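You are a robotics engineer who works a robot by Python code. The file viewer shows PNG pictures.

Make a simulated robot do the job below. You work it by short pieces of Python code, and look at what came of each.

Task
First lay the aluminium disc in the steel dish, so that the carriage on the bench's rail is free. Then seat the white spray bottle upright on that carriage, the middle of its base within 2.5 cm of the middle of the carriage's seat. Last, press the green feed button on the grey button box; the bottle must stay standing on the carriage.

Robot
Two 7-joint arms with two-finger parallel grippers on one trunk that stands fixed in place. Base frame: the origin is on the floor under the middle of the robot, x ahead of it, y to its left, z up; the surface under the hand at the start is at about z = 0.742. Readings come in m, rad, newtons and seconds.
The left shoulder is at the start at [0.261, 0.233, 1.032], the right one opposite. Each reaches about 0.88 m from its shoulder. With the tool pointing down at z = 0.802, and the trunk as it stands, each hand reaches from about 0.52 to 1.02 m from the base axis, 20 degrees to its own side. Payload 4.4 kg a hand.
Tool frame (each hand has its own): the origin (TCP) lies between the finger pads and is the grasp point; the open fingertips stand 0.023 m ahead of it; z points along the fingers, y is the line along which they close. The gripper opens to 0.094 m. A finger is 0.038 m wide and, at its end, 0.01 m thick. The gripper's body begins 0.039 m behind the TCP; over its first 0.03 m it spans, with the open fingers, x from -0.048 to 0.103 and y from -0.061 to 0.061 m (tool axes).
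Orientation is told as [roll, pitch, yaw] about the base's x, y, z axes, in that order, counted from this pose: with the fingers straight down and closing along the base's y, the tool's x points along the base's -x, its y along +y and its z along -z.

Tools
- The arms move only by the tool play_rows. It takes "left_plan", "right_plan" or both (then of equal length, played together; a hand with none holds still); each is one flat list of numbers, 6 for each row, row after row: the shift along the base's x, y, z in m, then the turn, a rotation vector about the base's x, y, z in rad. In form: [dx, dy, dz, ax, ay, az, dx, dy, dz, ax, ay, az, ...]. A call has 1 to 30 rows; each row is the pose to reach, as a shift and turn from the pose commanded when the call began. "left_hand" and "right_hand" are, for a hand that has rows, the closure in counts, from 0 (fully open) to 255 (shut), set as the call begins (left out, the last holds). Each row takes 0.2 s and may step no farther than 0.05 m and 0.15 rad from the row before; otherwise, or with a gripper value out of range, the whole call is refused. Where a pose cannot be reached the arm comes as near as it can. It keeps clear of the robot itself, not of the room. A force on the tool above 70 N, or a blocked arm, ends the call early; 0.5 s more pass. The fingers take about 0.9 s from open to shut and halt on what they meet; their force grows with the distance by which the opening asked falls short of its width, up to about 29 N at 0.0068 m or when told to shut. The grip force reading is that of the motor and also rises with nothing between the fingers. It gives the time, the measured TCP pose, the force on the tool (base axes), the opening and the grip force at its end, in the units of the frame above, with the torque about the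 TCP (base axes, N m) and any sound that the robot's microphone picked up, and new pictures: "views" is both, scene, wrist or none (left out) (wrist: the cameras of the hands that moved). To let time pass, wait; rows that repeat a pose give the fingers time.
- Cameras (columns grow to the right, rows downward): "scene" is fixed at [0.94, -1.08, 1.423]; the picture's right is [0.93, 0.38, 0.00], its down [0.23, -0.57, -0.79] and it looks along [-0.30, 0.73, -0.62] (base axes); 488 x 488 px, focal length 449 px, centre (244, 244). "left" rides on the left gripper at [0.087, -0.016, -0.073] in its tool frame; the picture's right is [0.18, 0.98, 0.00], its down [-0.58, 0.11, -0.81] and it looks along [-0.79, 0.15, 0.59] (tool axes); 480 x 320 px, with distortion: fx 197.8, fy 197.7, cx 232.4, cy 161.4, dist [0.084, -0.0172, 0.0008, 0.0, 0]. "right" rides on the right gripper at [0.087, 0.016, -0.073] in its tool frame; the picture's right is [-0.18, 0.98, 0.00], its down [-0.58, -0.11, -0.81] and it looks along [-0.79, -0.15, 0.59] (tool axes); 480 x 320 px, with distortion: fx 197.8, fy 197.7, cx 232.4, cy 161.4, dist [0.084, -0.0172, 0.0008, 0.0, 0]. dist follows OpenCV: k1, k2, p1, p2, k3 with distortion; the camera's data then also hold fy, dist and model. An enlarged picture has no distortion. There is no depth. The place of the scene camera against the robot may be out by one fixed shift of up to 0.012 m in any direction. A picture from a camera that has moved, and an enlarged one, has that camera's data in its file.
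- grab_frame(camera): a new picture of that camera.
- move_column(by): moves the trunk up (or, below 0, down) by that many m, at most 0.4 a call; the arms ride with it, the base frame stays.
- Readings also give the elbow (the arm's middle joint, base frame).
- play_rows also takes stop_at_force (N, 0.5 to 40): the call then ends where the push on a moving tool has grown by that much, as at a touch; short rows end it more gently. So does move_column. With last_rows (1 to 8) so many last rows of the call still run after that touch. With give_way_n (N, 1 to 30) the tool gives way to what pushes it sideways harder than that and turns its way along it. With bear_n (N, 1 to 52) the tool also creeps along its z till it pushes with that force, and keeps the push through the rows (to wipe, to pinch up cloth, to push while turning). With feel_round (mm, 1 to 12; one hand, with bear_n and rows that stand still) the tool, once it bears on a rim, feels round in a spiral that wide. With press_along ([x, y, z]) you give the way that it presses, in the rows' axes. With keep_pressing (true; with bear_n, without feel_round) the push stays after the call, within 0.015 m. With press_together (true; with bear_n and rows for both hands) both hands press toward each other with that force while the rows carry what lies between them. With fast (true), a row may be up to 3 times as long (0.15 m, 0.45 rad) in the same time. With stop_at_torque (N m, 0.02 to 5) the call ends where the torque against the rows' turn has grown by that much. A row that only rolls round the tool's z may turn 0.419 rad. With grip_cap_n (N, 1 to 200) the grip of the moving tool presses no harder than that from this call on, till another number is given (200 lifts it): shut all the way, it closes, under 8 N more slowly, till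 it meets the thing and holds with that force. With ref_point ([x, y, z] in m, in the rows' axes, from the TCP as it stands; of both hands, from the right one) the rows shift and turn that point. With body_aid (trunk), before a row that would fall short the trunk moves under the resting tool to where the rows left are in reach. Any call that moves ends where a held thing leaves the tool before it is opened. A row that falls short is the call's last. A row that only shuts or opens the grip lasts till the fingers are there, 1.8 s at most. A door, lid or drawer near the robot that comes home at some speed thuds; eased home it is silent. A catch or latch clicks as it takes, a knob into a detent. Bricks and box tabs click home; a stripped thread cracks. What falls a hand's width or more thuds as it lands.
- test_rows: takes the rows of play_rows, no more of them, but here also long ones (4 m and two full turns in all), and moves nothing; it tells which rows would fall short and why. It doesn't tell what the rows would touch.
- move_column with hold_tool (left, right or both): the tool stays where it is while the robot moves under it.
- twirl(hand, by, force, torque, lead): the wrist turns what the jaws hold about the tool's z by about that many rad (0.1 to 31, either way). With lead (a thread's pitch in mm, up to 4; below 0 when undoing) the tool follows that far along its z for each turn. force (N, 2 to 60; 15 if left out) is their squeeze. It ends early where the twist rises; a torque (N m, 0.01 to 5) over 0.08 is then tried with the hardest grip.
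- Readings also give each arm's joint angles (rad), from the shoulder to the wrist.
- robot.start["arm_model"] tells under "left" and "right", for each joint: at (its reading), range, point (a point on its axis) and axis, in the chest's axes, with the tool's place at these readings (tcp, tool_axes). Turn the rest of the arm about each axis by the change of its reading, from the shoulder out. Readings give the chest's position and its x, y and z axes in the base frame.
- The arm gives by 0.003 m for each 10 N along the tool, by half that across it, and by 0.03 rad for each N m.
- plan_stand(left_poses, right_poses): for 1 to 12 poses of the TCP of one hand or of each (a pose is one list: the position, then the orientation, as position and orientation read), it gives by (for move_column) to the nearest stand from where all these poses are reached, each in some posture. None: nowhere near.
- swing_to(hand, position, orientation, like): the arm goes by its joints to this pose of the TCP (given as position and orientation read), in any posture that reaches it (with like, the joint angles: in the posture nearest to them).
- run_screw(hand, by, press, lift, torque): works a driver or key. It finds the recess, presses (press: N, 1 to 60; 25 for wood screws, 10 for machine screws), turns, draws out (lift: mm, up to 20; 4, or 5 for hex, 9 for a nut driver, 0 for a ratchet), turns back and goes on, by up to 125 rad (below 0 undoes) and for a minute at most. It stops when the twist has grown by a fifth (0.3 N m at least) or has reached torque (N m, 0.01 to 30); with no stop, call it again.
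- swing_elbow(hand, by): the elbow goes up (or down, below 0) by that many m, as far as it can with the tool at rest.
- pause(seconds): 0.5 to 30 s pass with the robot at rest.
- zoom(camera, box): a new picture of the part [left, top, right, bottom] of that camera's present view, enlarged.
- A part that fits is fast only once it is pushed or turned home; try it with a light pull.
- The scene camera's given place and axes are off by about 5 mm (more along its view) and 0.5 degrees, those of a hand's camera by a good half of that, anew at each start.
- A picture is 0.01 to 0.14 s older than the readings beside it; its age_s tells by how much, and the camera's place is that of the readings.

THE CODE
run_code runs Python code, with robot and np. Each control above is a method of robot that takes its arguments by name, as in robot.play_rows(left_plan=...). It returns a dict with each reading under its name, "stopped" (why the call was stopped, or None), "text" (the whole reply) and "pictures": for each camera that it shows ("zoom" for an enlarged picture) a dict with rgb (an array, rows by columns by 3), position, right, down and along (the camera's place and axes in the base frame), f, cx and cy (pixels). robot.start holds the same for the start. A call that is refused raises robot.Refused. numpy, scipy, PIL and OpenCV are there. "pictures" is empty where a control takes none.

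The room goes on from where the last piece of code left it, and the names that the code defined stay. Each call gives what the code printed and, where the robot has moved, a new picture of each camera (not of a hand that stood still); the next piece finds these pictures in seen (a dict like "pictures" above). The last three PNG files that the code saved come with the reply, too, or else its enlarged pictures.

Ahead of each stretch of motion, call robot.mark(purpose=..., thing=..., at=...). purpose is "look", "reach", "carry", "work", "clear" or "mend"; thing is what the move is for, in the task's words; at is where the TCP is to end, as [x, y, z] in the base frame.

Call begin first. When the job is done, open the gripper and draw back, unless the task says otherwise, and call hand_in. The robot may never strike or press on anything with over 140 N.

Request:
begin()

```text
The code runs in /workdir/runs/start0.
time: 0.0
left_position: [0.454, -0.0738, 1.1331]
left_orientation: [0.0, 0.001, -0.001]
left_wrist_force: [-0.5, 1.2, -0.4]
left_ft_torque: [-0.01, -0.01, -0.03]
left_gripper_width: 0.094
left_finger_force: 0.1
left_joint angles: [2.588, 0.522, -0.81, 1.988, -1.056, 1.974, -0.93]
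left_elbow: [0.6169, 0.1953, 1.1458]
right_position: [0.3872, -0.4284, 1.1237]
right_orientation: [-0.002, 0.001, 0.0]
right_wrist_force: [-0.1, 0.4, -0.5]
right_ft_torque: [0.02, 0.02, 0.0]
right_gripper_width: 0.0937
right_finger_force: 0.1
right_joint angles: [2.307, 2.553, -0.803, 2.32, -0.777, 1.99, -2.608]
right_elbow: [0.1121, -0.5634, 1.1262]
trunk travel left (down, up): [-0.036, 0.352]
chest position: [0.2119, -0.0004, 1.0263]
chest axes: [[0.7152, -0.0003, -0.699], [0.0004, 1.0, 0.0], [0.699, -0.0003, 0.7152]]
at 0 s; pictures: scene, right, left
```

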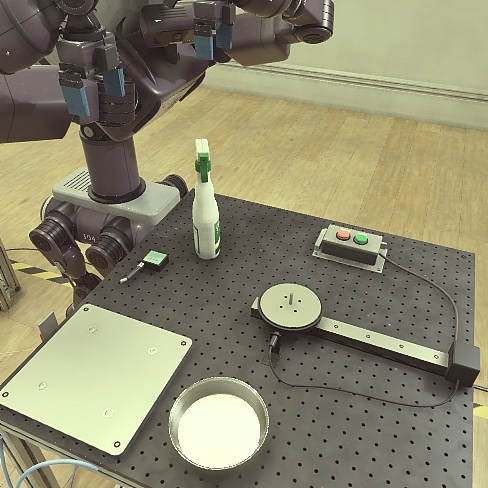

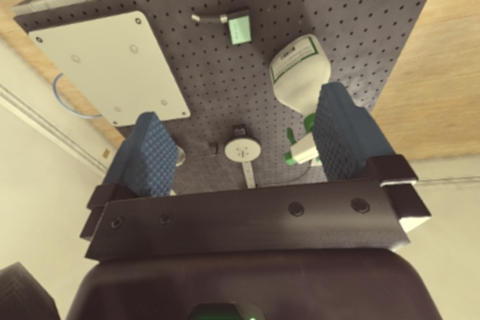

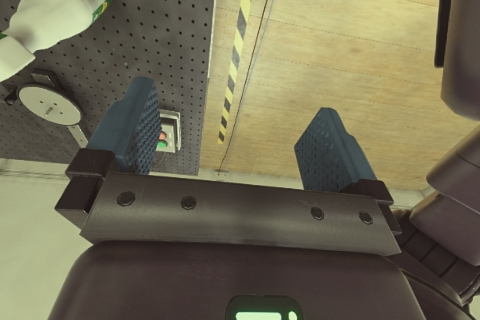

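```python
from PIL import Image
print(robot.start.keys())
print(robot.start['text'])
for k,v in robot.start['pictures'].items():
    print(k, {a:(b if a!='rgb' else b.shape) for a,b in v.items()})
print(robot.start['arm_model'])
def sv(p,name):
    Image.fromarray(p['rgb']).save(name)
z1=robot.zoom(camera='scene',box=[240,260,340,360]); 
z2=robot.zoom(camera='scene',box=[140,130,280,270]); 
z3=robot.zoom(camera='scene',box=[300,200,400,300]); 
for i,z in enumerate([z1,z2,z3]):
    p=z['pictures']['zoom']; sv(p,f'z{i}.png'); print({a:(b if a!='rgb' else b.shape) for a,b in p.items()})
```

```text
dict_keys(['stopped', 'text', 'time', 'left_position', 'left_orientation', 'left_wrist_force', 'left_ft_torque', 'left_gripper_width', 'left_finger_force', 'left_joint angles', 'left_elbow', 'right_position', 'right_orientation', 'right_wrist_force', 'right_ft_torque', 'right_gripper_width', 'right_finger_force', 'right_joint angles', 'right_elbow', 'trunk travel left (down, up)', 'chest position', 'chest axes', 'pictures', 'arm_model'])
time: 0.0
left_position: [0.454, -0.0738, 1.1331]
left_orientation: [0.0, 0.001, -0.001]
left_wrist_force: [-0.5, 1.2, -0.4]
left_ft_torque: [-0.01, -0.01, -0.03]
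left_gripper_width: 0.094
left_finger_force: 0.1
left_joint angles: [2.588, 0.522, -0.81, 1.988, -1.056, 1.974, -0.93]
left_elbow: [0.6169, 0.1953, 1.1458]
right_position: [0.3872, -0.4284, 1.1237]
right_orientation: [-0.002, 0.001, 0.0]
right_wrist_force: [-0.1, 0.4, -0.5]
right_ft_torque: [0.02, 0.02, 0.0]
right_gripper_width: 0.0937
right_finger_force: 0.1
right_joint angles: [2.307, 2.553, -0.803, 2.32, -0.777, 1.99, -2.608]
right_elbow: [0.1121, -0.5634, 1.1262]
trunk travel left (down, up): [-0.036, 0.352]
chest position: [0.2119, -0.0004, 1.0263]
chest axes: [[0.7152, -0.0003, -0.699], [0.0004, 1.0, 0.0], [0.699, -0.0003, 0.7152]]
scene {'position': array([ 0.94 , -1.08 ,  1.423]), 'right': array([0.9256, 0.3784, 0.    ]), 'down': array([ 0.2343, -0.5731, -0.7853]), 'along': array([-0.2971,  0.7269, -0.6192]), 'f': 449.1, 'cx': 244.0, 'cy': 244.0, 'age_s': 0.027, 'rgb': (488, 488, 3)}
right {'position': array([ 0.2977, -0.411 ,  1.1973]), 'right': array([0.1848, 0.9828, 0.0012]), 'down': array([ 0.5805, -0.1102,  0.8068]), 'along': array([ 0.793 , -0.1484, -0.5909]), 'f': 197.8, 'cx': 232.4, 'cy': 161.4, 'fy': 197.7, 'dist': array([ 0.084 , -0.0172,  0.0008,  0.    ,  0.    ]), 'model': 'radial', 'age_s': 0.022, 'rgb': (320, 480, 3)}
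left {'position': array([ 0.3669, -0.0882,  1.2045]), 'right': array([-1.849e-01,  9.828e-01, -6.000e-04]), 'down': array([0.5817, 0.11  , 0.8059]), 'along': array([ 0.7921,  0.1486, -0.5921]), 'f': 197.8, 'cx': 232.4, 'cy': 161.4, 'fy': 197.7, 'dist': array([ 0.084 , -0.0172,  0.0008,  0.    ,  0.    ]), 'model': 'radial', 'age_s': 0.049, 'rgb': (320, 480, 3)}
{'left': {'at': [2.58867, 0.52255, -0.81053, 1.98776, -1.05592, 1.97362, -0.93061], 'range': [[-1.15192, 2.96706], [-0.40143, 2.56563], [-2.56563, 2.56563], [0.03491, 2.51327], [-2.86234, 2.86234], [-2.00713, 2.00713], [-3.00197, 3.00197]], 'point': [[0.02, 0.1708, 0.0], [0.0315, 0.2328, 0.0386], [0.089, 0.229, 0.135], [0.2073, 0.1939, 0.3684], [0.142, 0.1007, 0.3852], [-0.0147, -0.0727, 0.3609], [0.0237, -0.0727, 0.3216]], 'axis': [[0.0, -0.9553, -0.2955], [-0.851, -0.1552, 0.5017], [-0.5122, 0.0344, -0.8582], [0.6965, -0.5679, -0.4385], [0.6669, 0.738, 0.1035], [0.5735, -0.5969, 0.561], [-0.6991, 0.0003, 0.715]], 'slides': [False, False, False, False, False, False, False], 'tcp': [0.0985, -0.0728, 0.2451], 'tool_axes': [[-0.715, -0.0005, -0.6991], [-0.0002, 1.0, -0.0005], [0.6991, -0.0003, -0.715]]}, 'right': {'at': [2.30802, 2.55377, -0.80268, 2.31937, -0.77667, 1.98985, -2.60805], 'range': [[-1.15192, 2.96706], [-0.40143, 2.56563], [-2.56563, 2.56563], [0.03491, 2.51327], [-2.86234, 2.86234], [-2.00713, 2.00713], [-3.00197, 3.00197]], 'point': [[0.02, -0.1708, 0.0], [0.0362, -0.234, 0.0349], [-0.0163, -0.3313, 0.0151], [-0.1405, -0.5638, 0.0002], [-0.1217, -0.5362, 0.1103], [-0.0563, -0.4271, 0.3078], [-0.0178, -0.4271, 0.2685]], 'axis': [[0.0, -0.9553, 0.2955], [0.6723, -0.2188, -0.7072], [-0.4672, -0.8664, -0.1761], [-0.8825, 0.4692, 0.033], [0.2783, 0.4645, 0.8407], [-0.3637, 0.8611, -0.3553], [0.6988, 0.0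, -0.7153]], 'slides': [False, False, False, False, False, False, False], 'tcp': [0.0569, -0.4271, 0.1919], 'tool_axes': [[-0.7153, 0.0001, -0.6988], [0.0001, 1.0, 0.0001], [0.6988, 0.0, -0.7153]]}}
{'position': array([ 0.94 , -1.08 ,  1.423]), 'right': array([0.9256, 0.3784, 0.    ]), 'down': array([ 0.2343, -0.5731, -0.7853]), 'along': array([-0.2971,  0.7269, -0.6192]), 'f': 2191.4, 'cx': 19.5, 'cy': -78.1, 'age_s': 0.027, 'rgb': (488, 488, 3)}
{'position': array([ 0.94 , -1.08 ,  1.423]), 'right': array([0.9256, 0.3784, 0.    ]), 'down': array([ 0.2343, -0.5731, -0.7853]), 'along': array([-0.2971,  0.7269, -0.6192]), 'f': 1565.3, 'cx': 362.5, 'cy': 397.4, 'age_s': 0.027, 'rgb': (488, 488, 3)}
{'position': array([ 0.94 , -1.08 ,  1.423]), 'right': array([0.9256, 0.3784, 0.    ]), 'down': array([ 0.2343, -0.5731, -0.7853]), 'along': array([-0.2971,  0.7269, -0.6192]), 'f': 2191.4, 'cx': -273.3, 'cy': 214.7, 'age_s': 0.027, 'rgb': (488, 488, 3)}
at 0 s; pictures: z0.png, z1.png, z2.png
```

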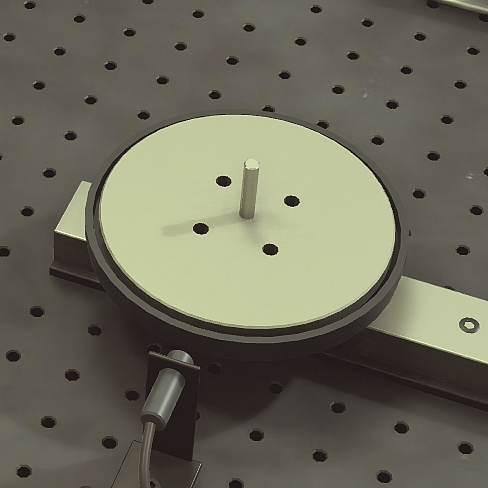

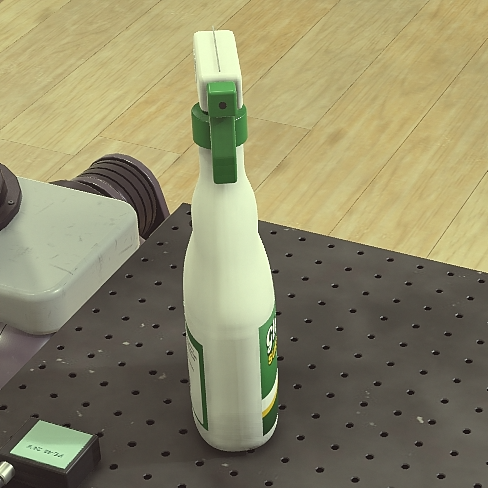

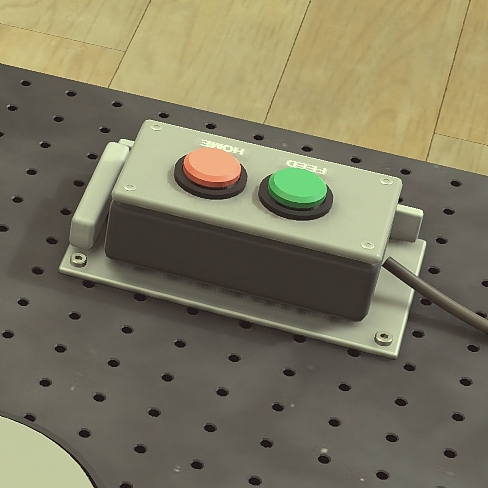

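```python
Z={}
def zm(name,cam,box):
    z=robot.zoom(camera=cam,box=box); p=z['pictures']['zoom']; sv(p,name+'.png'); Z[name]=p
    print(name,{a:(b if a!='rgb' else b.shape) for a,b in p.items()})
    return p
Z['s_disc']=z1['pictures']['zoom'];Z['s_bot']=z2['pictures']['zoom'];Z['s_box']=z3['pictures']['zoom']
zm('r_disc','right',[200,110,290,200])
zm('l_disc','left',[0,50,110,160])
zm('r_bot','right',[230,20,390,180])
```

```text
r_disc {'position': array([ 0.2977, -0.411 ,  1.1973]), 'right': array([0.1848, 0.9828, 0.0012]), 'down': array([ 0.5805, -0.1102,  0.8068]), 'along': array([ 0.793 , -0.1484, -0.5909]), 'f': 705.8, 'cx': 195.7, 'cy': 182.5, 'age_s': 0.022, 'rgb': (320, 480, 3)}
l_disc {'position': array([ 0.3669, -0.0882,  1.2045]), 'right': array([-1.849e-01,  9.828e-01, -6.000e-04]), 'down': array([0.5817, 0.11  , 0.8059]), 'along': array([ 0.7921,  0.1486, -0.5921]), 'f': 601.4, 'cx': 709.4, 'cy': 324.1, 'age_s': 0.049, 'rgb': (320, 480, 3)}
r_bot {'position': array([ 0.2977, -0.411 ,  1.1973]), 'right': array([0.1848, 0.9828, 0.0012]), 'down': array([ 0.5805, -0.1102,  0.8068]), 'along': array([ 0.793 , -0.1484, -0.5909]), 'f': 407.5, 'cx': 86.9, 'cy': 281.6, 'age_s': 0.022, 'rgb': (320, 480, 3)}
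at 0 s; pictures: r_disc.png, l_disc.png, r_bot.png
```

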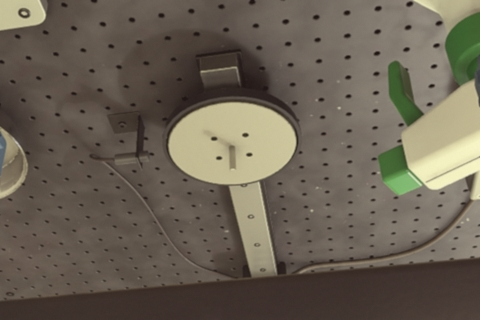

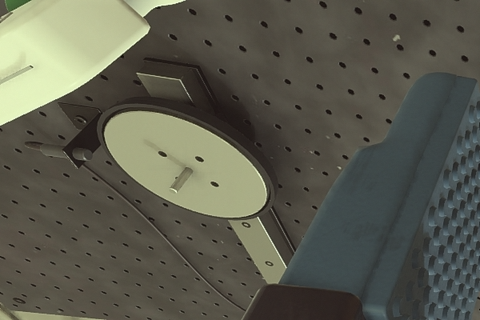

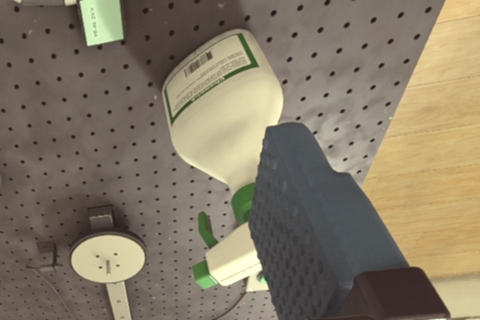

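```python
import cv2
def ray(p,u,v):
    if 'dist' in p and p.get('dist') is not None:
        K=np.array([[p['f'],0,p['cx']],[0,p.get('fy',p['f']),p['cy']],[0,0,1]])
        x,y=cv2.undistortPoints(np.array([[[u,v]]],float),K,np.array(p['dist'],float))[0,0]
    else:
        x=(u-p['cx'])/p['f'];y=(v-p['cy'])/p.get('fy',p['f'])
    d=p['right']*x+p['down']*y+p['along']
    return np.array(p['position'],float),d/np.linalg.norm(d)
def proj(p,X):
    d=np.array(X,float)-p['position']
    x=d@p['right']/(d@p['along']);y=d@p['down']/(d@p['along'])
    if p.get('dist') is not None:
        k1,k2,p1,p2,k3=p['dist'];r2=x*x+y*y;s=1+k1*r2+k2*r2*r2+k3*r2**3
        x,y=x*s+2*p1*x*y+p2*(r2+2*x*x),y*s+p1*(r2+2*y*y)+2*p2*x*y
    return np.array([p['cx']+p['f']*x,p['cy']+p.get('fy',p['f'])*y])
def tri(obs):
    A=np.zeros((3,3));b=np.zeros(3);R=[]
    for p,u,v in obs:
        o,d=ray(p,u,v);M=np.eye(3)-np.outer(d,d);A+=M;b+=M@o;R.append((o,M))
    X=np.linalg.solve(A,b)
    return X.round(4),[round(float(np.linalg.norm(M@(X-o))),4) for o,M in R]
def onz(p,u,v,z):
    o,d=ray(p,u,v);return (o+d*(z-o[2])/d[2]).round(4)
S=robot.start['pictures']['scene']
print('pin top',tri([(Z['s_disc'],251,163),(Z['r_disc'],233,168),(Z['l_disc'],174,190)]))
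print('pin base',tri([(Z['s_disc'],247,215),(Z['r_disc'],232,147),(Z['l_disc'],188,170)]))
print('pin top',tri([(Z['r_disc'],233,168),(Z['l_disc'],174,190)]))
print('pin base',tri([(Z['r_disc'],232,147),(Z['l_disc'],188,170)]))
zm('s_dish','scene',[155,360,283,488])
zm('s_rail','scene',[300,250,488,438])
zm('l_box','left',[130,95,200,165])
```

```text
pin top (array([ 0.7904, -0.4708,  0.8139]), [0.0012, 0.0041, 0.0032])
pin base (array([ 0.7915, -0.4722,  0.7877]), [0.0022, 0.0053, 0.0036])
pin top (array([ 0.7878, -0.469 ,  0.8166]), [0.0034, 0.0034])
pin base (array([ 0.7867, -0.469 ,  0.793 ]), [0.004, 0.004])
s_dish {'position': array([ 0.94 , -1.08 ,  1.423]), 'right': array([0.9256, 0.3784, 0.    ]), 'down': array([ 0.2343, -0.5731, -0.7853]), 'along': array([-0.2971,  0.7269, -0.6192]), 'f': 1712.1, 'cx': 339.3, 'cy': -442.2, 'age_s': 0.027, 'rgb': (488, 488, 3)}
s_rail {'position': array([ 0.94 , -1.08 ,  1.423]), 'right': array([0.9256, 0.3784, 0.    ]), 'down': array([ 0.2343, -0.5731, -0.7853]), 'along': array([-0.2971,  0.7269, -0.6192]), 'f': 1165.7, 'cx': -145.4, 'cy': -15.6, 'age_s': 0.027, 'rgb': (488, 488, 3)}
l_box {'position': array([ 0.3669, -0.0882,  1.2045]), 'right': array([-1.849e-01,  9.828e-01, -6.000e-04]), 'down': array([0.5817, 0.11  , 0.8059]), 'along': array([ 0.7921,  0.1486, -0.5921]), 'f': 913.3, 'cx': 545.5, 'cy': 303.3, 'age_s': 0.049, 'rgb': (320, 480, 3)}
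at 0 s; pictures: s_dish.png, s_rail.png, l_box.png
```

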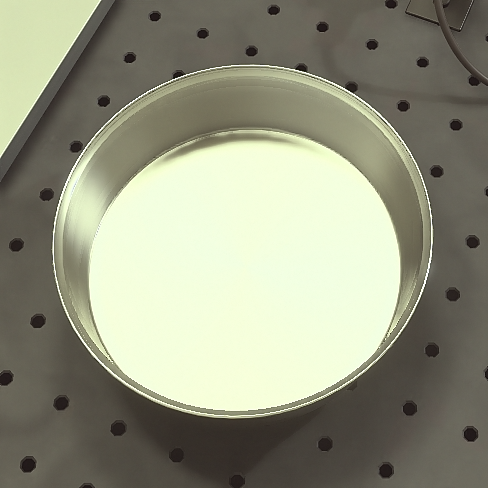

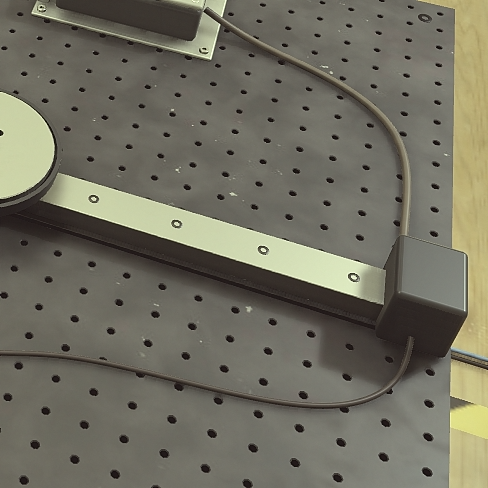

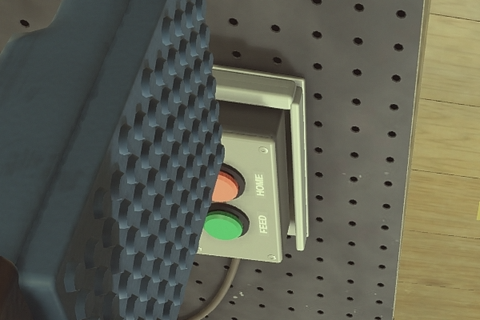

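```python
print('green',tri([(Z['s_box'],297,184),(Z['l_box'],222,226)]))
print('screw',tri([(Z['s_box'],386,181),(Z['l_box'],273,257)]))
print('screw',tri([(Z['s_box'],156,127),(Z['l_box'],264,149)]))
def circ(p,pts,z):
    P=np.array([onz(p,u,v,z)[:2] for u,v in pts])
    A=np.c_[2*P,np.ones(len(P))];b=(P**2).sum(1);s=np.linalg.lstsq(A,b,rcond=None)[0]
    r=np.sqrt(s[2]+s[0]**2+s[1]**2);return s[:2].round(4),round(r,4),(np.linalg.norm(P-s[:2],axis=1)-r).round(4)
for z in (0.785,0.79,0.795):
    print('disc',z,circ(Z['s_disc'],[(99,210),(240,114),(395,230),(250,328),(140,140),(350,150),(140,288)],z))
    print('seat',z,circ(Z['s_disc'],[(85,210),(409,230),(250,343),(240,108)],z))
for z in (0.77,0.78,0.79):
    print('dishrim',z,circ(Z['s_dish'],[(53,245),(245,65),(433,230),(240,417)],z))
print('dishbot',circ(Z['s_dish'],[(90,270),(245,130),(401,260),(140,168),(360,174)],0.745))
# holes
pts=[(386,470),(470,434),(409,408),(325,443),(432,350),(452,294),(472,241),(176,455),(118,428),(61,402),(7,378),(38,321)]
for q in pts: print(q,onz(Z['s_dish'],*q,0.742))
# rectified top view
def topview(p,z,x0,x1,y0,y1,res=0.001):
    xs=np.arange(x0,x1,res);ys=np.arange(y1,y0,-res)
    X,Y=np.meshgrid(xs,ys);D=np.stack([X,Y,np.full_like(X,z)],-1)-p['position']
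    a=D@p['along'];x=D@p['right']/a;y=D@p['down']/a
    if p.get('dist') is not None:
        k1,k2,p1,p2,k3=p['dist'];r2=x*x+y*y;s=1+k1*r2+k2*r2*r2
        x,y=x*s+2*p1*x*y,y*s+p1*(r2+2*y*y)
    u=(p['cx']+p['f']*x).astype('f');v=(p['cy']+p.get('fy',p['f'])*y).astype('f')
    return cv2.remap(p['rgb'],u,v,cv2.INTER_CUBIC)
Image.fromarray(topview(S,0.742,0.35,1.2,-0.95,-0.05)).save('top.png')
zm('l_bot','left',[0,0,120,100])
zm('s_head','scene',[170,130,240,200])
```

```text
green (array([ 0.8766, -0.2181,  0.7913]), [0.0028, 0.0028])
screw (array([ 0.9152, -0.1875,  0.7829]), [0.0024, 0.0024])
screw (array([ 0.8029, -0.1872,  0.7842]), [0.0021, 0.0021])
disc 0.785 (array([ 0.7903, -0.4727]), np.float64(0.0593), array([-0.0001, -0.0001, -0.0001,  0.0002,  0.0002,  0.    , -0.0002]))
seat 0.785 (array([ 0.7909, -0.4747]), np.float64(0.0648), array([-0.0001, -0.0001,  0.0001,  0.0001]))
disc 0.79 (array([ 0.7915, -0.4775]), np.float64(0.0588), array([-0.0001, -0.0001, -0.0001,  0.0002,  0.0002,  0.    , -0.0002]))
seat 0.79 (array([ 0.792 , -0.4794]), np.float64(0.0643), array([-0., -0.,  0.,  0.]))
disc 0.795 (array([ 0.7926, -0.4823]), np.float64(0.0583), array([-0.0001, -0.0001, -0.0001,  0.0002,  0.0002,  0.    , -0.0001]))
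seat 0.795 (array([ 0.7932, -0.4842]), np.float64(0.0638), array([-0.0001, -0.0001,  0.0001,  0.0001]))
dishrim 0.77 (array([ 0.7584, -0.7398]), np.float64(0.0779), array([ 0.0001, -0.0001,  0.0001, -0.0001]))
dishrim 0.78 (array([ 0.7612, -0.745 ]), np.float64(0.0767), array([ 0., -0.,  0., -0.]))
dishrim 0.79 (array([ 0.764 , -0.7502]), np.float64(0.0755), array([ 0.0001, -0.0001,  0.0001, -0.0001]))
dishbot (array([ 0.7594, -0.7431]), np.float64(0.0652), array([-0.0006, -0.0005,  0.0004,  0.001 , -0.0003]))
(386, 470) [ 0.8435 -0.7966  0.742 ]
(470, 434) [ 0.8689 -0.7715  0.742 ]
(409, 408) [ 0.8435 -0.7711  0.742 ]
(325, 443) [ 0.818  -0.7961  0.742 ]
(432, 350) [ 0.844  -0.7458  0.742 ]
(452, 294) [ 0.8436 -0.7203  0.742 ]
(472, 241) [ 0.8437 -0.6948  0.742 ]
(176, 455) [ 0.7665 -0.822   0.742 ]
(118, 428) [ 0.7409 -0.8214  0.742 ]
(61, 402) [ 0.7153 -0.821   0.742 ]
(7, 378) [ 0.6906 -0.8208  0.742 ]
(38, 321) [ 0.6902 -0.7956  0.742 ]
l_bot {'position': array([ 0.3669, -0.0882,  1.2045]), 'right': array([-1.849e-01,  9.828e-01, -6.000e-04]), 'down': array([0.5817, 0.11  , 0.8059]), 'along': array([ 0.7921,  0.1486, -0.5921]), 'f': 663.8, 'cx': 779.4, 'cy': 511.7, 'age_s': 0.049, 'rgb': (320, 480, 3)}
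s_head {'position': array([ 0.94 , -1.08 ,  1.423]), 'right': array([0.9256, 0.3784, 0.    ]), 'down': array([ 0.2343, -0.5731, -0.7853]), 'along': array([-0.2971,  0.7269, -0.6192]), 'f': 3130.6, 'cx': 515.9, 'cy': 794.7, 'age_s': 0.027, 'rgb': (488, 488, 3)}
at 0 s; pictures: top.png, l_bot.png, s_head.png
```

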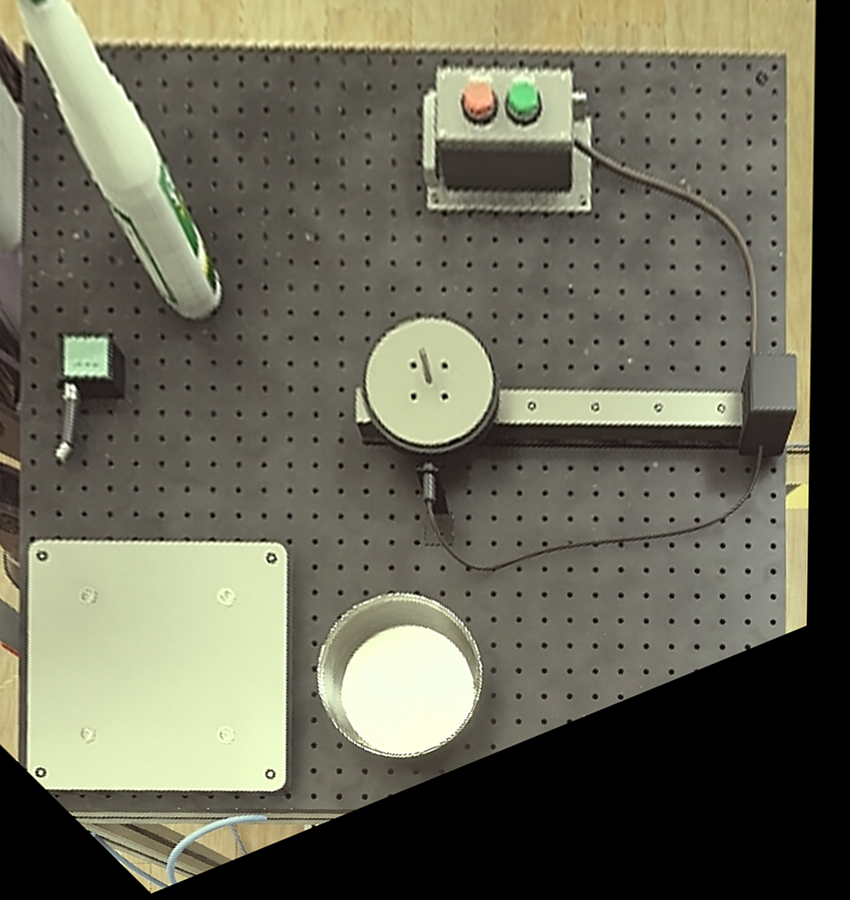

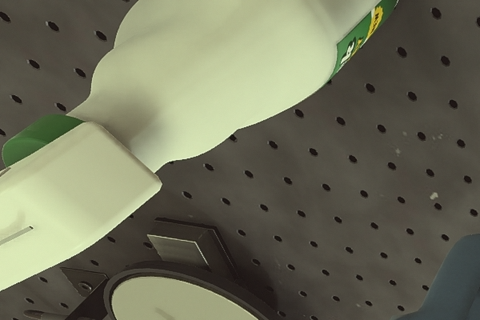

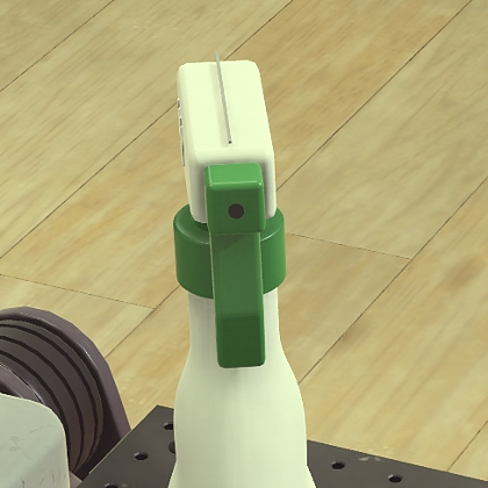

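```python
R0=robot.start['pictures']['right'];L0=robot.start['pictures']['left']
a=robot.zoom(camera='right',box=[130,0,330,133])['pictures']['zoom'];Z['r_a']=a
b=robot.zoom(camera='left',box=[40,0,220,120])['pictures']['zoom'];Z['l_a']=b
c=robot.zoom(camera='scene',box=[110,180,340,410])['pictures']['zoom'];Z['s_a']=c
ims=[topview(p,0.742,0.35,0.85,-0.7,-0.05) for p in (a,b,c)]
Image.fromarray(np.hstack(ims)).save('top3.png')
```

```text
at 0 s; pictures: top3.png
```

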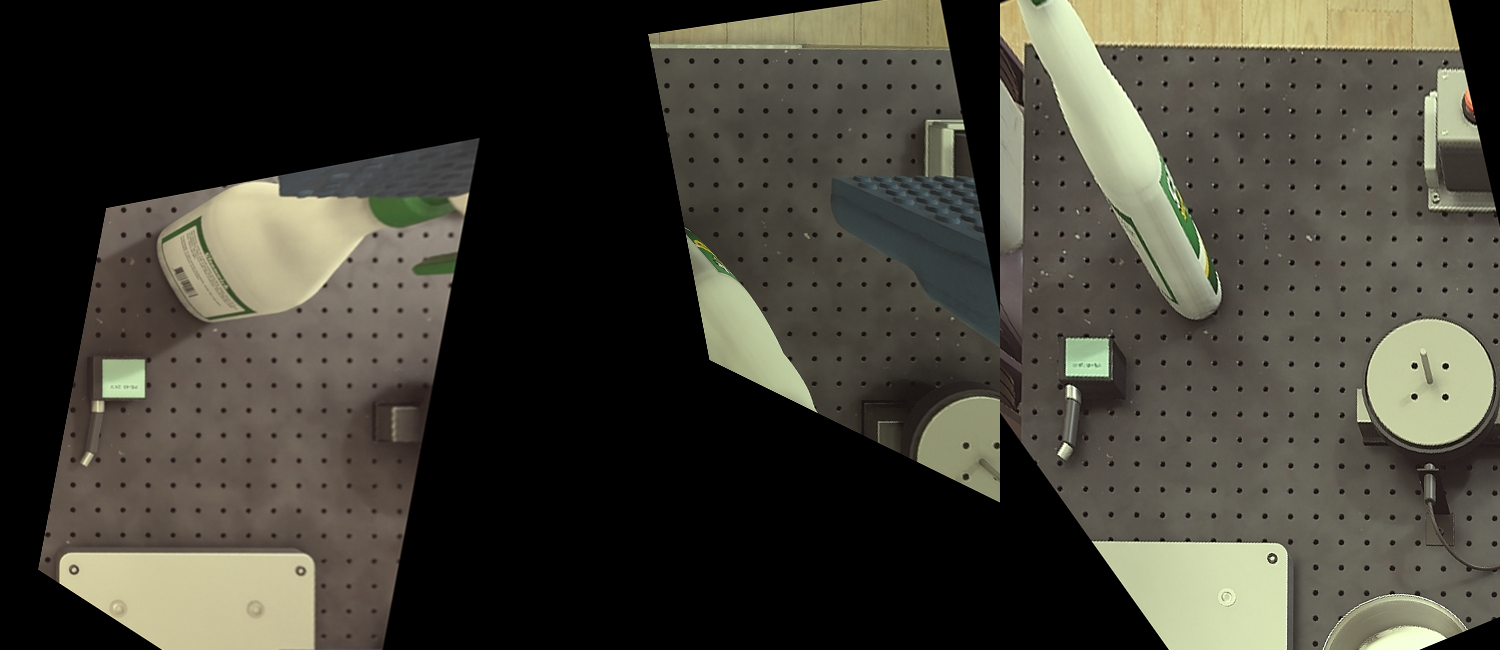

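```python
from scipy import ndimage as ni
from scipy.optimize import least_squares
from scipy.spatial.transform import Rotation as Rot
def holes(p,z=0.742,x0=0.35,x1=1.15,y0=-0.9,y1=-0.09,res=0.0005):
    im=topview(p,z,x0,x1,y0,y1,res).astype(float);g=im.mean(2)
    s1=ni.gaussian_filter(g,3);bg=ni.median_filter(g[::4,::4],9);bg=cv2.resize(bg,(g.shape[1],g.shape[0]))
    r=(s1+1)/(bg+1)
    mn=(r==ni.minimum_filter(r,21))&(r<0.7)&(bg>35)&(bg<150)
    out=[]
    for i,j in zip(*np.nonzero(mn)):
        if i<20 or j<20 or i>g.shape[0]-21 or j>g.shape[1]-21: continue
        w=g[i-18:i+19,j-18:j+19];yy,xx=np.mgrid[-18:19,-18:19];rr=np.hypot(yy,xx)
        ring=w[(rr>12)&(rr<18)]
        if ring.std()>0.09*ring.mean() or ring.min()<10: continue
        ww=np.clip(ring.mean()*0.8-w,0,None)*(rr<11)
        if ww.sum()==0: continue
        X=np.array([x0+(j+(ww*xx).sum()/ww.sum())*res,y1-(i+(ww*yy).sum()/ww.sum())*res,z])
        out.append((X,proj(p,X)))
    return out
extra=[robot.zoom(camera='scene',box=bx)['pictures']['zoom'] for bx in ([280,200,488,408],[240,300,488,488])]
Z['r_b']=robot.zoom(camera='right',box=[290,0,430,100])['pictures']['zoom']
Z['l_b']=robot.zoom(camera='left',box=[130,90,230,180])['pictures']['zoom']
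H={'right':[(p,holes(p)) for p in (Z['r_a'],Z['r_disc'],Z['r_b'])],'left':[(p,holes(p)) for p in (Z['l_a'],Z['l_disc'],Z['l_box'])],'scene':[(p,holes(p)) for p in [Z['s_a'],Z['s_dish']]+extra]}
for k in H:
    P=np.array([h[0] for p,hs in H[k] for h in hs]);print(k,len(P))
    for ax in (0,1):
        for lo in np.arange(0.35,1.15,0.2) if ax==0 else np.arange(-0.9,-0.1,0.2):
            m=(P[:,ax]>lo)&(P[:,ax]<lo+0.2)
            if m.sum()>2:
                ph=np.exp(2j*np.pi*P[m,ax]/0.025).mean();print('  ',ax,round(lo,2),m.sum(),round(np.angle(ph)/2/np.pi*25,1),round(abs(ph),2))
```

```text
right 360
   0 0.35 74 -2.0 0.99
   0 0.55 144 -1.1 0.99
   0 0.75 72 0.7 0.98
   0 0.95 70 3.5 0.93
   1 -0.9 5 12.5 1.0
   1 -0.7 139 -10.8 0.98
   1 -0.5 152 -10.1 0.99
   1 -0.3 64 -9.3 1.0
left 280
   0 0.35 9 -8.9 1.0
   0 0.55 120 -10.7 0.98
   0 0.75 73 11.7 0.9
   0 0.95 78 8.7 0.96
   1 -0.9 28 -5.9 1.0
   1 -0.7 58 -6.9 0.95
   1 -0.5 75 -8.8 0.94
   1 -0.3 119 -10.7 0.98
scene 699
   0 0.35 72 12.3 0.92
   0 0.55 219 -8.0 0.93
   0 0.75 202 -5.1 0.96
   0 0.95 206 -2.0 0.97
   1 -0.9 22 3.9 0.99
   1 -0.7 194 6.5 0.88
   1 -0.5 235 9.9 0.84
   1 -0.3 248 11.2 0.73
at 0 s; pictures: 017_zoom.png, 018_zoom.png, 019_zoom.png
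```

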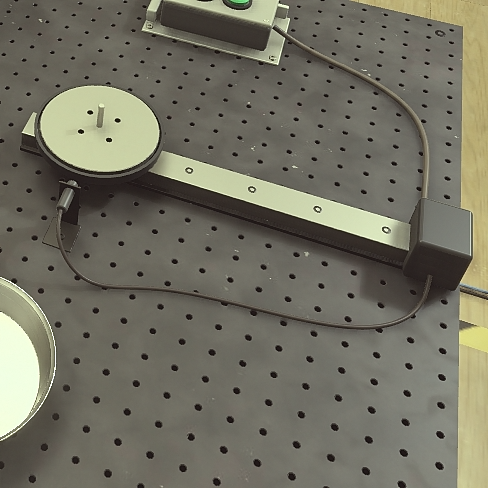

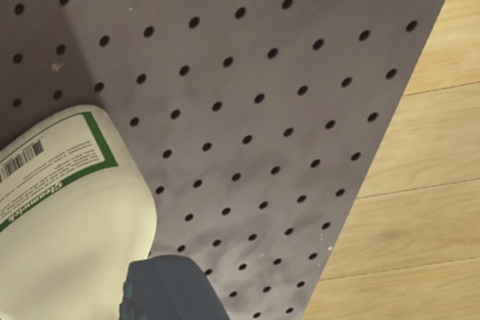

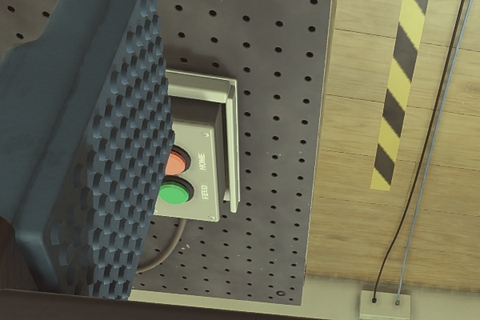

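```python
def corr(p,c):
    q=dict(p);Rm=Rot.from_rotvec(c[3:6]).as_matrix()
    q['position']=p['position']+c[:3]
    for k in('right','down','along'):q[k]=Rm@p[k]
    return q
def projN(p,X):
    d=X-p['position'];a=d@p['along'];return np.c_[p['cx']+p['f']*(d@p['right'])/a,p['cy']+p['f']*(d@p['down'])/a]
seed={'right':(-0.001,-0.010),'left':(-0.011,-0.009),'scene':(-0.008,-0.014)}
DATA={}
for k in H:
    P=np.array([h[0][:2] for p,hs in H[k] for h in hs])
    c0=np.array([0.65,-0.35]);A=np.c_[P-c0,np.ones(len(P))]
    pred=(P-seed[k])/0.025
    for rad in (0.1,0.15,0.2,0.3,0.4,0.5,0.8):
        idx=np.round(pred);m=(np.linalg.norm(P-c0,axis=1)<rad)&(np.abs(pred-idx).max(1)<0.25)
        W=np.linalg.lstsq(A[m],idx[m],rcond=None)[0];pred=A@W
    idx=np.round(pred);ok=np.abs(pred-idx).max(1)<0.2
    n=0;DATA[k]=[]
    for p,hs in H[k]:
        sl=slice(n,n+len(hs));n+=len(hs)
        if len(hs):DATA[k].append((p,idx[sl][ok[sl]],np.array([h[1] for h in hs])[ok[sl]]))
def grid(g,idx):
    c,s=np.cos(g[3]),np.sin(g[3]);P=idx*0.025-[0.65,-0.35]
    return np.c_[P@np.array([[c,s],[-s,c]])+[0.65,-0.35]+g[:2],np.full(len(idx),g[2])]
names=['right','left','scene']
def res(x):
    g=x[:4];r=[[(g[2]-0.742)/0.001]]
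    for i,k in enumerate(names):
        c=x[4+6*i:10+6*i]
        r.append(c[:3]/(0.008 if k=='scene' else 0.002));r.append(c[3:]/(0.007 if k=='scene' else 0.004))
        for p,idx,uv in DATA[k]:
            r.append(((projN(corr(p,c),grid(g,idx))-uv)/1.5).ravel())
    return np.concatenate(r)
x0=np.zeros(22);x0[:3]=[-0.006,-0.01,0.742]
sol=least_squares(res,x0,loss='soft_l1',x_scale=0.001);G=sol.x[:4];C={k:sol.x[4+6*i:10+6*i] for i,k in enumerate(names)}
print(G,{k:v.round(4) for k,v in C.items()},np.std(sol.fun)*1.5)
ZC={k:corr(p,C[{'s':'scene','r':'right','l':'left'}[k[0]]]) for k,p in Z.items()}
print('pin top',tri([(ZC['s_disc'],251,163),(ZC['r_disc'],233,168),(ZC['l_disc'],174,190)]))
print('pin base',tri([(ZC['s_disc'],247,215),(ZC['r_disc'],232,147),(ZC['l_disc'],188,170)]))
print('green',tri([(ZC['s_box'],297,184),(ZC['l_box'],222,226)]))
print('screw',tri([(ZC['s_box'],386,181),(ZC['l_box'],273,257)]))
print('screw',tri([(ZC['s_box'],156,127),(ZC['l_box'],264,149)]))
for z in (0.78,0.785,0.79):
    print('disc',z,circ(ZC['s_disc'],[(99,210),(240,114),(395,230),(250,328),(140,140),(350,150),(140,288)],z)[:2])
for z in (0.77,0.78,0.79):
    print('dishrim',z,circ(ZC['s_dish'],[(53,245),(245,65),(433,230),(240,417)],z)[:2])
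print('dishbot',circ(ZC['s_dish'],[(90,270),(245,130),(401,260),(140,168),(360,174)],0.744)[:2])
```

```text
[-0.00546526 -0.01067066  0.74153649 -0.00269153] {'right': array([-0.0004,  0.0002,  0.0004, -0.0013,  0.0065, -0.0009]), 'left': array([ 0.0007, -0.0007,  0.0031,  0.0016, -0.0036,  0.0013]), 'scene': array([-0.0065,  0.0127, -0.0133,  0.0044, -0.008 ,  0.0013])} 0.24192991384265444
pin top (array([ 0.7907, -0.4705,  0.8148]), [0.0003, 0.0009, 0.0006])
pin base (array([ 0.7918, -0.4717,  0.7887]), [0.0003, 0.0006, 0.0005])
green (array([ 0.8767, -0.2184,  0.7951]), [0.0003, 0.0003])
screw (array([ 0.9146, -0.1878,  0.7871]), [0.0003, 0.0003])
screw (array([ 0.8042, -0.1879,  0.787 ]), [0.0001, 0.0001])
disc 0.78 (array([ 0.7897, -0.464 ]), np.float64(0.0588))
disc 0.785 (array([ 0.7909, -0.4688]), np.float64(0.0583))
disc 0.79 (array([ 0.7921, -0.4736]), np.float64(0.0578))
dishrim 0.77 (array([ 0.7603, -0.7314]), np.float64(0.0763))
dishrim 0.78 (array([ 0.763 , -0.7367]), np.float64(0.0751))
dishrim 0.79 (array([ 0.7658, -0.7419]), np.float64(0.0739))
dishbot (array([ 0.7612, -0.7339]), np.float64(0.0641))
at 0 s; pictures: none, as the robot has not moved
```

```python
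def zc(name,cam,box):
    z=robot.zoom(camera=cam,box=box); p=z['pictures']['zoom']; Z[name]=p; ZC[name]=corr(p,C[cam])
    im=Image.fromarray(p['rgb']);im.resize((im.width*2,im.height*2),Image.LANCZOS).save(name+'.png')
    q=dict(ZC[name]);q['f']*=2;q['cx']=q['cx']*2+0.5;q['cy']=q['cy']*2+0.5;q['rgb']=np.array(Image.open(name+'.png'));ZC[name+'2']=q
    return q
zc('r_head','right',[270,105,345,180]);zc('r_body','right',[255,25,350,120]);zc('l_head','left',[0,0,90,90]);
```

```text
at 0 s; pictures: r_head.png, r_body.png, l_head.png
```

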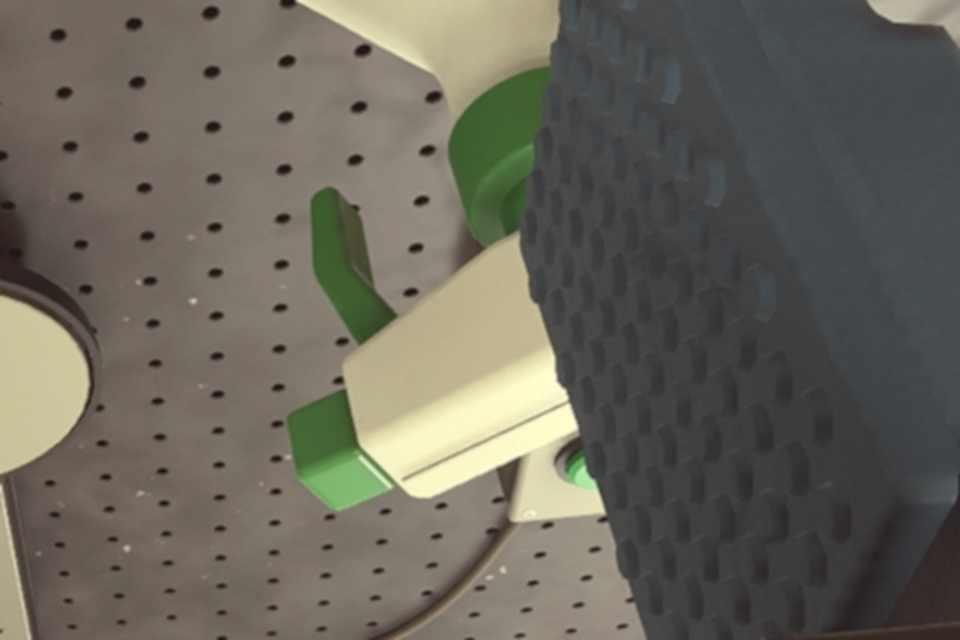

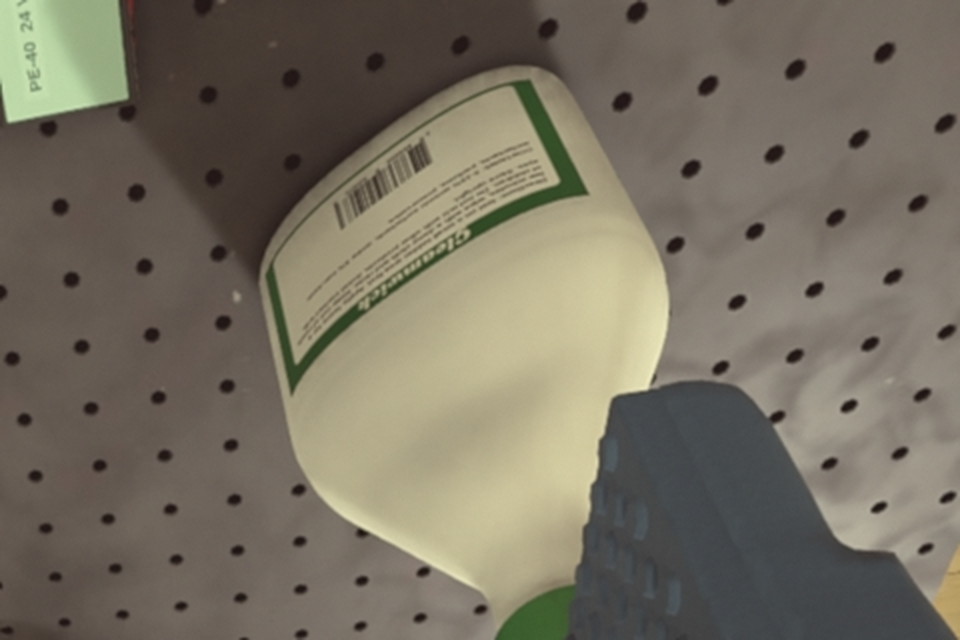

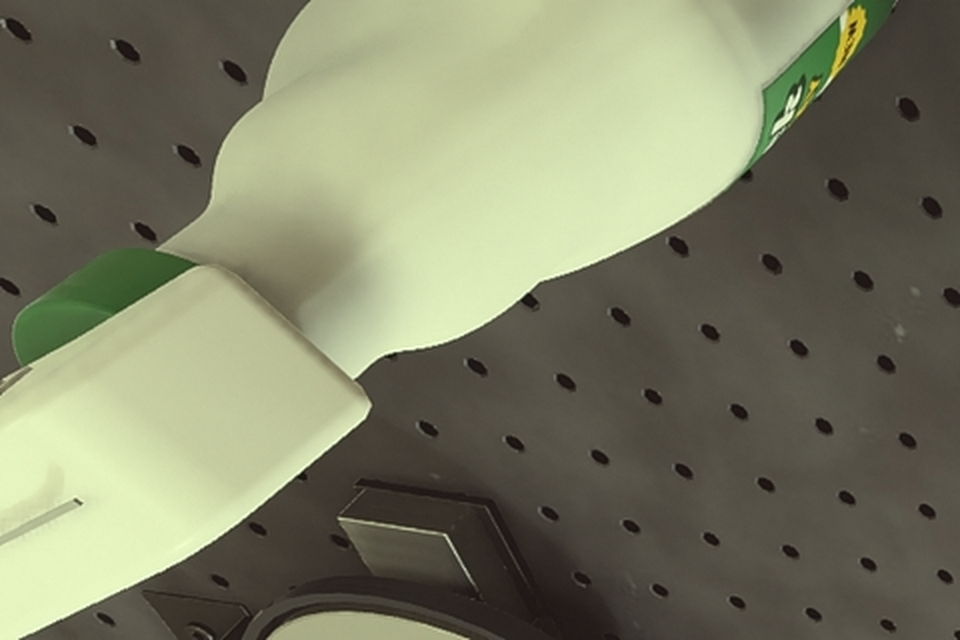

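```python
sh=ZC['s_head'];rh=ZC['r_head2'];rb=ZC['r_body2'];lh=ZC['l_head2'];sb=ZC['s_bot']
f=tri([(sh,230,142),(rh,403,479)]);print('seam front',f)
bk=tri([(sh,218,53),(lh,78,501)]);print('seam back',bk)
print('nozzle TL',tri([(sh,209,182),(rh,299,474)]))
print('nozzle TR',tri([(sh,261,181),(rh,337,508)]))
print('nozzle BL',tri([(sh,211,232),(rh,289,419)]))
print('trigger tip',tri([(sh,241,364),(rh,325,192)]))
print('label top front',tri([(sb,202,346),(rb,292,395)]))
print('label bot front',tri([(sb,208,431),(rb,266,265)]))
d=f[0]-bk[0];print(np.degrees(np.arctan2(d[1],d[0])))
for q in [(235,451),(200,430),(277,425)]:print(onz(sb,*q,0.745))
for q in [(262,265),(300,196),(400,118),(480,72),(540,68)]:print(onz(rb,*q,0.747))
# collar
for z in (0.96,0.97,0.98,0.99):print(z,onz(sh,230,222,z),onz(sh,174,222,z),onz(sh,286,222,z))
zc('s_bot2','scene',[160,180,250,270]);
```

```text
seam front (array([ 0.5603, -0.3579,  1.0126]), [0.0001, 0.0001])
seam back (array([ 0.528 , -0.3016,  1.0092]), [0.0002, 0.0002])
nozzle TL (array([ 0.5619, -0.3753,  1.0083]), [0.0004, 0.0004])
nozzle TR (array([ 0.5745, -0.3681,  1.008 ]), [0.0001, 0.0001])
nozzle BL (array([ 0.5625, -0.3756,  0.994 ]), [0.0004, 0.0004])
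trigger tip (array([ 0.5593, -0.3589,  0.9405]), [0.0015, 0.0015])
label top front (array([ 0.5451, -0.3715,  0.8274]), [0.0001, 0.0001])
label bot front (array([ 0.5439, -0.3706,  0.7566]), [0.0008, 0.0008])
-60.15657838064369
[ 0.5629 -0.3689  0.745 ]
[ 0.5319 -0.3584  0.745 ]
[ 0.577  -0.3336  0.745 ]
[ 0.5484 -0.3716  0.747 ]
[ 0.5278 -0.3587  0.747 ]
[ 0.5096 -0.3281  0.747 ]
[ 0.5007 -0.3051  0.747 ]
[ 0.5029 -0.2876  0.747 ]
0.96 [ 0.5346 -0.3119  0.96  ] [ 0.5191 -0.3185  0.96  ] [ 0.5501 -0.3052  0.96  ]
0.97 [ 0.5435 -0.3287  0.97  ] [ 0.5283 -0.3352  0.97  ] [ 0.5587 -0.3221  0.97  ]
0.98 [ 0.5523 -0.3455  0.98  ] [ 0.5375 -0.3518  0.98  ] [ 0.5672 -0.3391  0.98  ]
0.99 [ 0.5612 -0.3623  0.99  ] [ 0.5467 -0.3685  0.99  ] [ 0.5757 -0.356   0.99  ]
at 0 s; pictures: s_bot2.png
```

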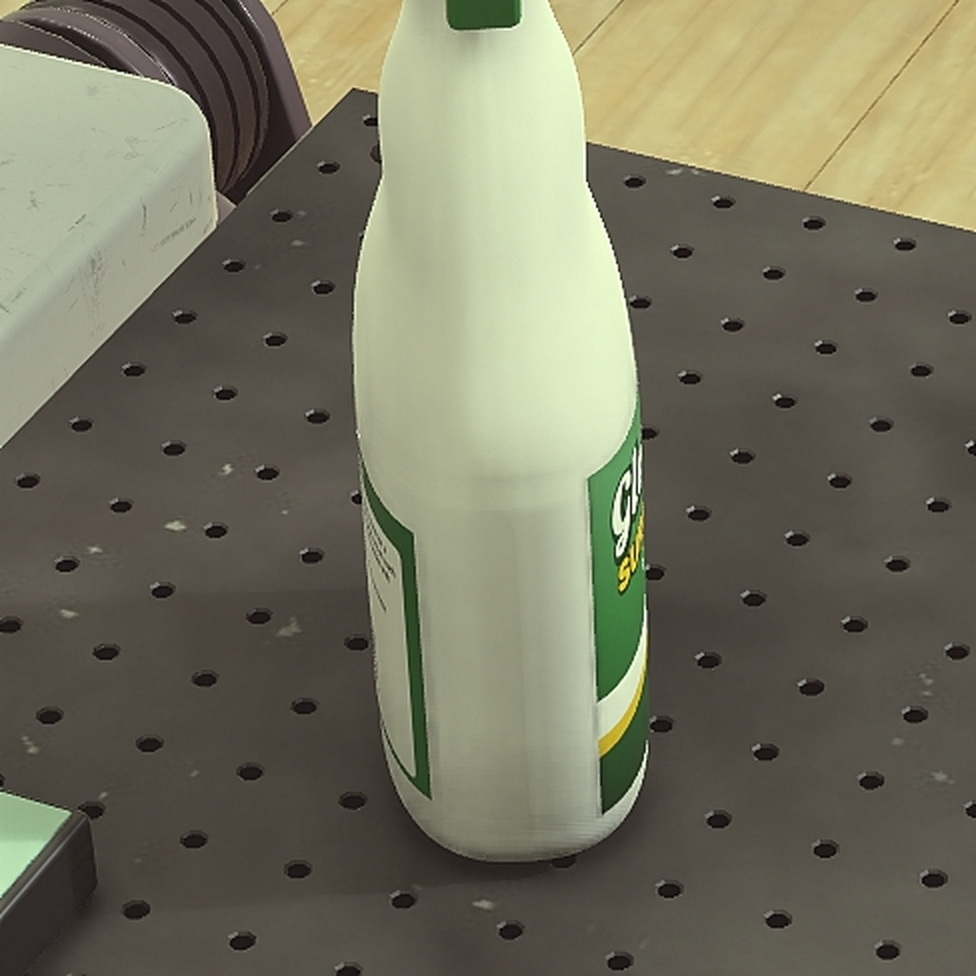

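```python
ang=np.radians(-60.2);e1=np.array([np.cos(ang),np.sin(ang),0]);e2=np.array([-e1[1],e1[0],0]);O=np.array([0.5423,-0.3265,0])
def planeview(p,O,ea,eb,a0,a1,b0,b1,res):
    A,B=np.meshgrid(np.arange(a0,a1,res),np.arange(b1,b0,-res));D=O+A[...,None]*ea+B[...,None]*eb-p['position']
    a=D@p['along'];u=(p['cx']+p['f']*(D@p['right'])/a).astype('f');v=(p['cy']+p['f']*(D@p['down'])/a).astype('f')
    im=cv2.remap(p['rgb'],u,v,cv2.INTER_CUBIC).copy()
    for t in np.arange(np.ceil(a0*50)/50,a1,0.02):
        x=int((t-a0)/res);cv2.line(im,(x,0),(x,im.shape[0]),(0,0,255),1);cv2.putText(im,f'{t:.2f}',(x,12),0,0.35,(255,0,0))
    for t in np.arange(np.ceil(b0*50)/50,b1,0.02):
        y=int((b1-t)/res);cv2.line(im,(0,y),(im.shape[1],y),(0,0,255),1);cv2.putText(im,f'{t:.2f}',(0,y),0,0.35,(255,0,0))
    return im
ez=np.array([0,0,1.])
Image.fromarray(planeview(ZC['r_bot'],O,e1,ez,-0.1,0.1,0.72,1.04,0.0004)).save('prof.png')
def loc(X):return np.array([(X-O)@e1,(X-O)@e2,X[2]]).round(4)
print('label',loc(onz(rb,292,395,0.8274)),loc(onz(rb,588,194,0.8274)),loc(onz(rb,266,265,0.7566)),loc(onz(rb,530,80,0.7566)))
for q in [(262,265),(300,196),(400,118),(480,72),(540,68)]:print(loc(onz(rb,*q,0.747)))
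for q in [(400,815),(440,850),(510,862),(570,855),(620,825),(645,780)]:print(loc(onz(ZC['s_bot22'],*q,0.745)))
```

```text
label [ 0.0404 -0.0198  0.8274] [-0.0496 -0.0201  0.8274] [ 0.0392 -0.0213  0.7566] [-0.0497 -0.0187  0.7566]
[ 0.0422 -0.0171  0.747 ]
[ 0.0207 -0.0286  0.747 ]
[-0.0149 -0.0292  0.747 ]
[-0.0392 -0.0255  0.747 ]
[-0.0533 -0.0149  0.747 ]
[ 0.0287 -0.0265  0.745 ]
[ 0.0414 -0.0186  0.745 ]
[ 0.0472 -0.0042  0.745 ]
[0.0463 0.0085 0.745 ]
[0.0378 0.0199 0.745 ]
[0.0232 0.0265 0.745 ]
at 0 s; pictures: prof.png
```

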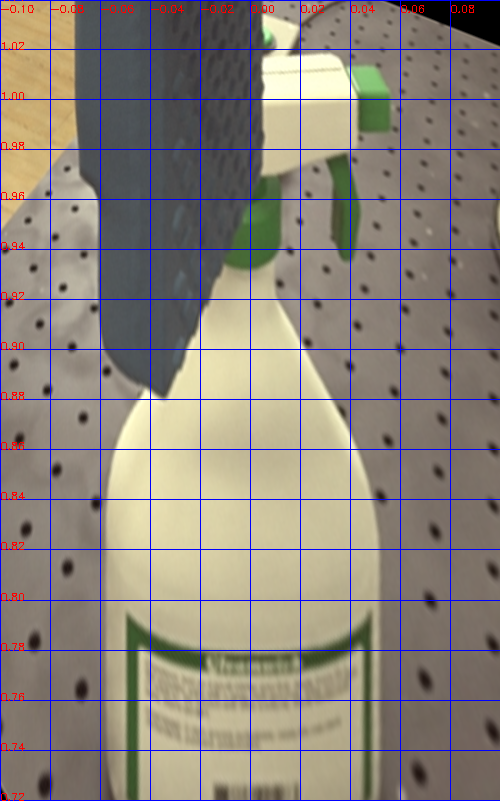

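```python
st=robot.start
def rel(st,poses,hand='right'):
    p0=np.array(st[hand+'_position']);r0=Rot.from_euler('xyz',st[hand+'_orientation'])
    out=[]
    for p,o in poses:
        out+=list(np.array(p)-p0)+list((Rot.from_euler('xyz',o)*r0.inv()).as_rotvec())
    return [float(x) for x in out]
for yaw in (0,-0.4,-0.8):
    o=[0,0,yaw]
    t=robot.test_rows(right_plan=rel(st,[([0.6,-0.5,1.1],o),([0.7915,-0.4715,0.9],o),([0.7915,-0.4715,0.814],o),([0.7915,-0.4715,0.87],o),([0.762,-0.7345,0.86],o),([0.762,-0.7345,0.777],o)]))
    print(yaw,t['text'],[k for k in t])
print(robot.plan_stand(right_poses=[[0.7915,-0.4715,0.814,0,0,0],[0.762,-0.7345,0.777,0,0,0],[0.54,-0.322,0.995,0,0,-1.05],[0.7915,-0.4715,1.05,0,0,0],[0.8767,-0.2184,0.81,0,0,0]])['text'])
```

```text
0 right hand would fall short: row 5, 6 (row 5: joint 7 at its end (1 is at the shoulder); short by 0.181 m and 0.0 rad; another posture of the arm reaches the last pose; with body_aid the robot looks for a place from which the rows are in reach) ['stopped', 'text', 'right hand would fall short', 'pictures']
-0.4 right hand would fall short: row 5, 6 (row 5: joint 7 at its end (1 is at the shoulder); short by 0.044 m and 0.0 rad; another posture of the arm reaches the last pose; with body_aid the robot looks for a place from which the rows are in reach) ['stopped', 'text', 'right hand would fall short', 'pictures']
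-0.8 every row is in reach ['stopped', 'text', 'every row is in reach', 'pictures']
by: None
at 0 s; pictures: scene
```

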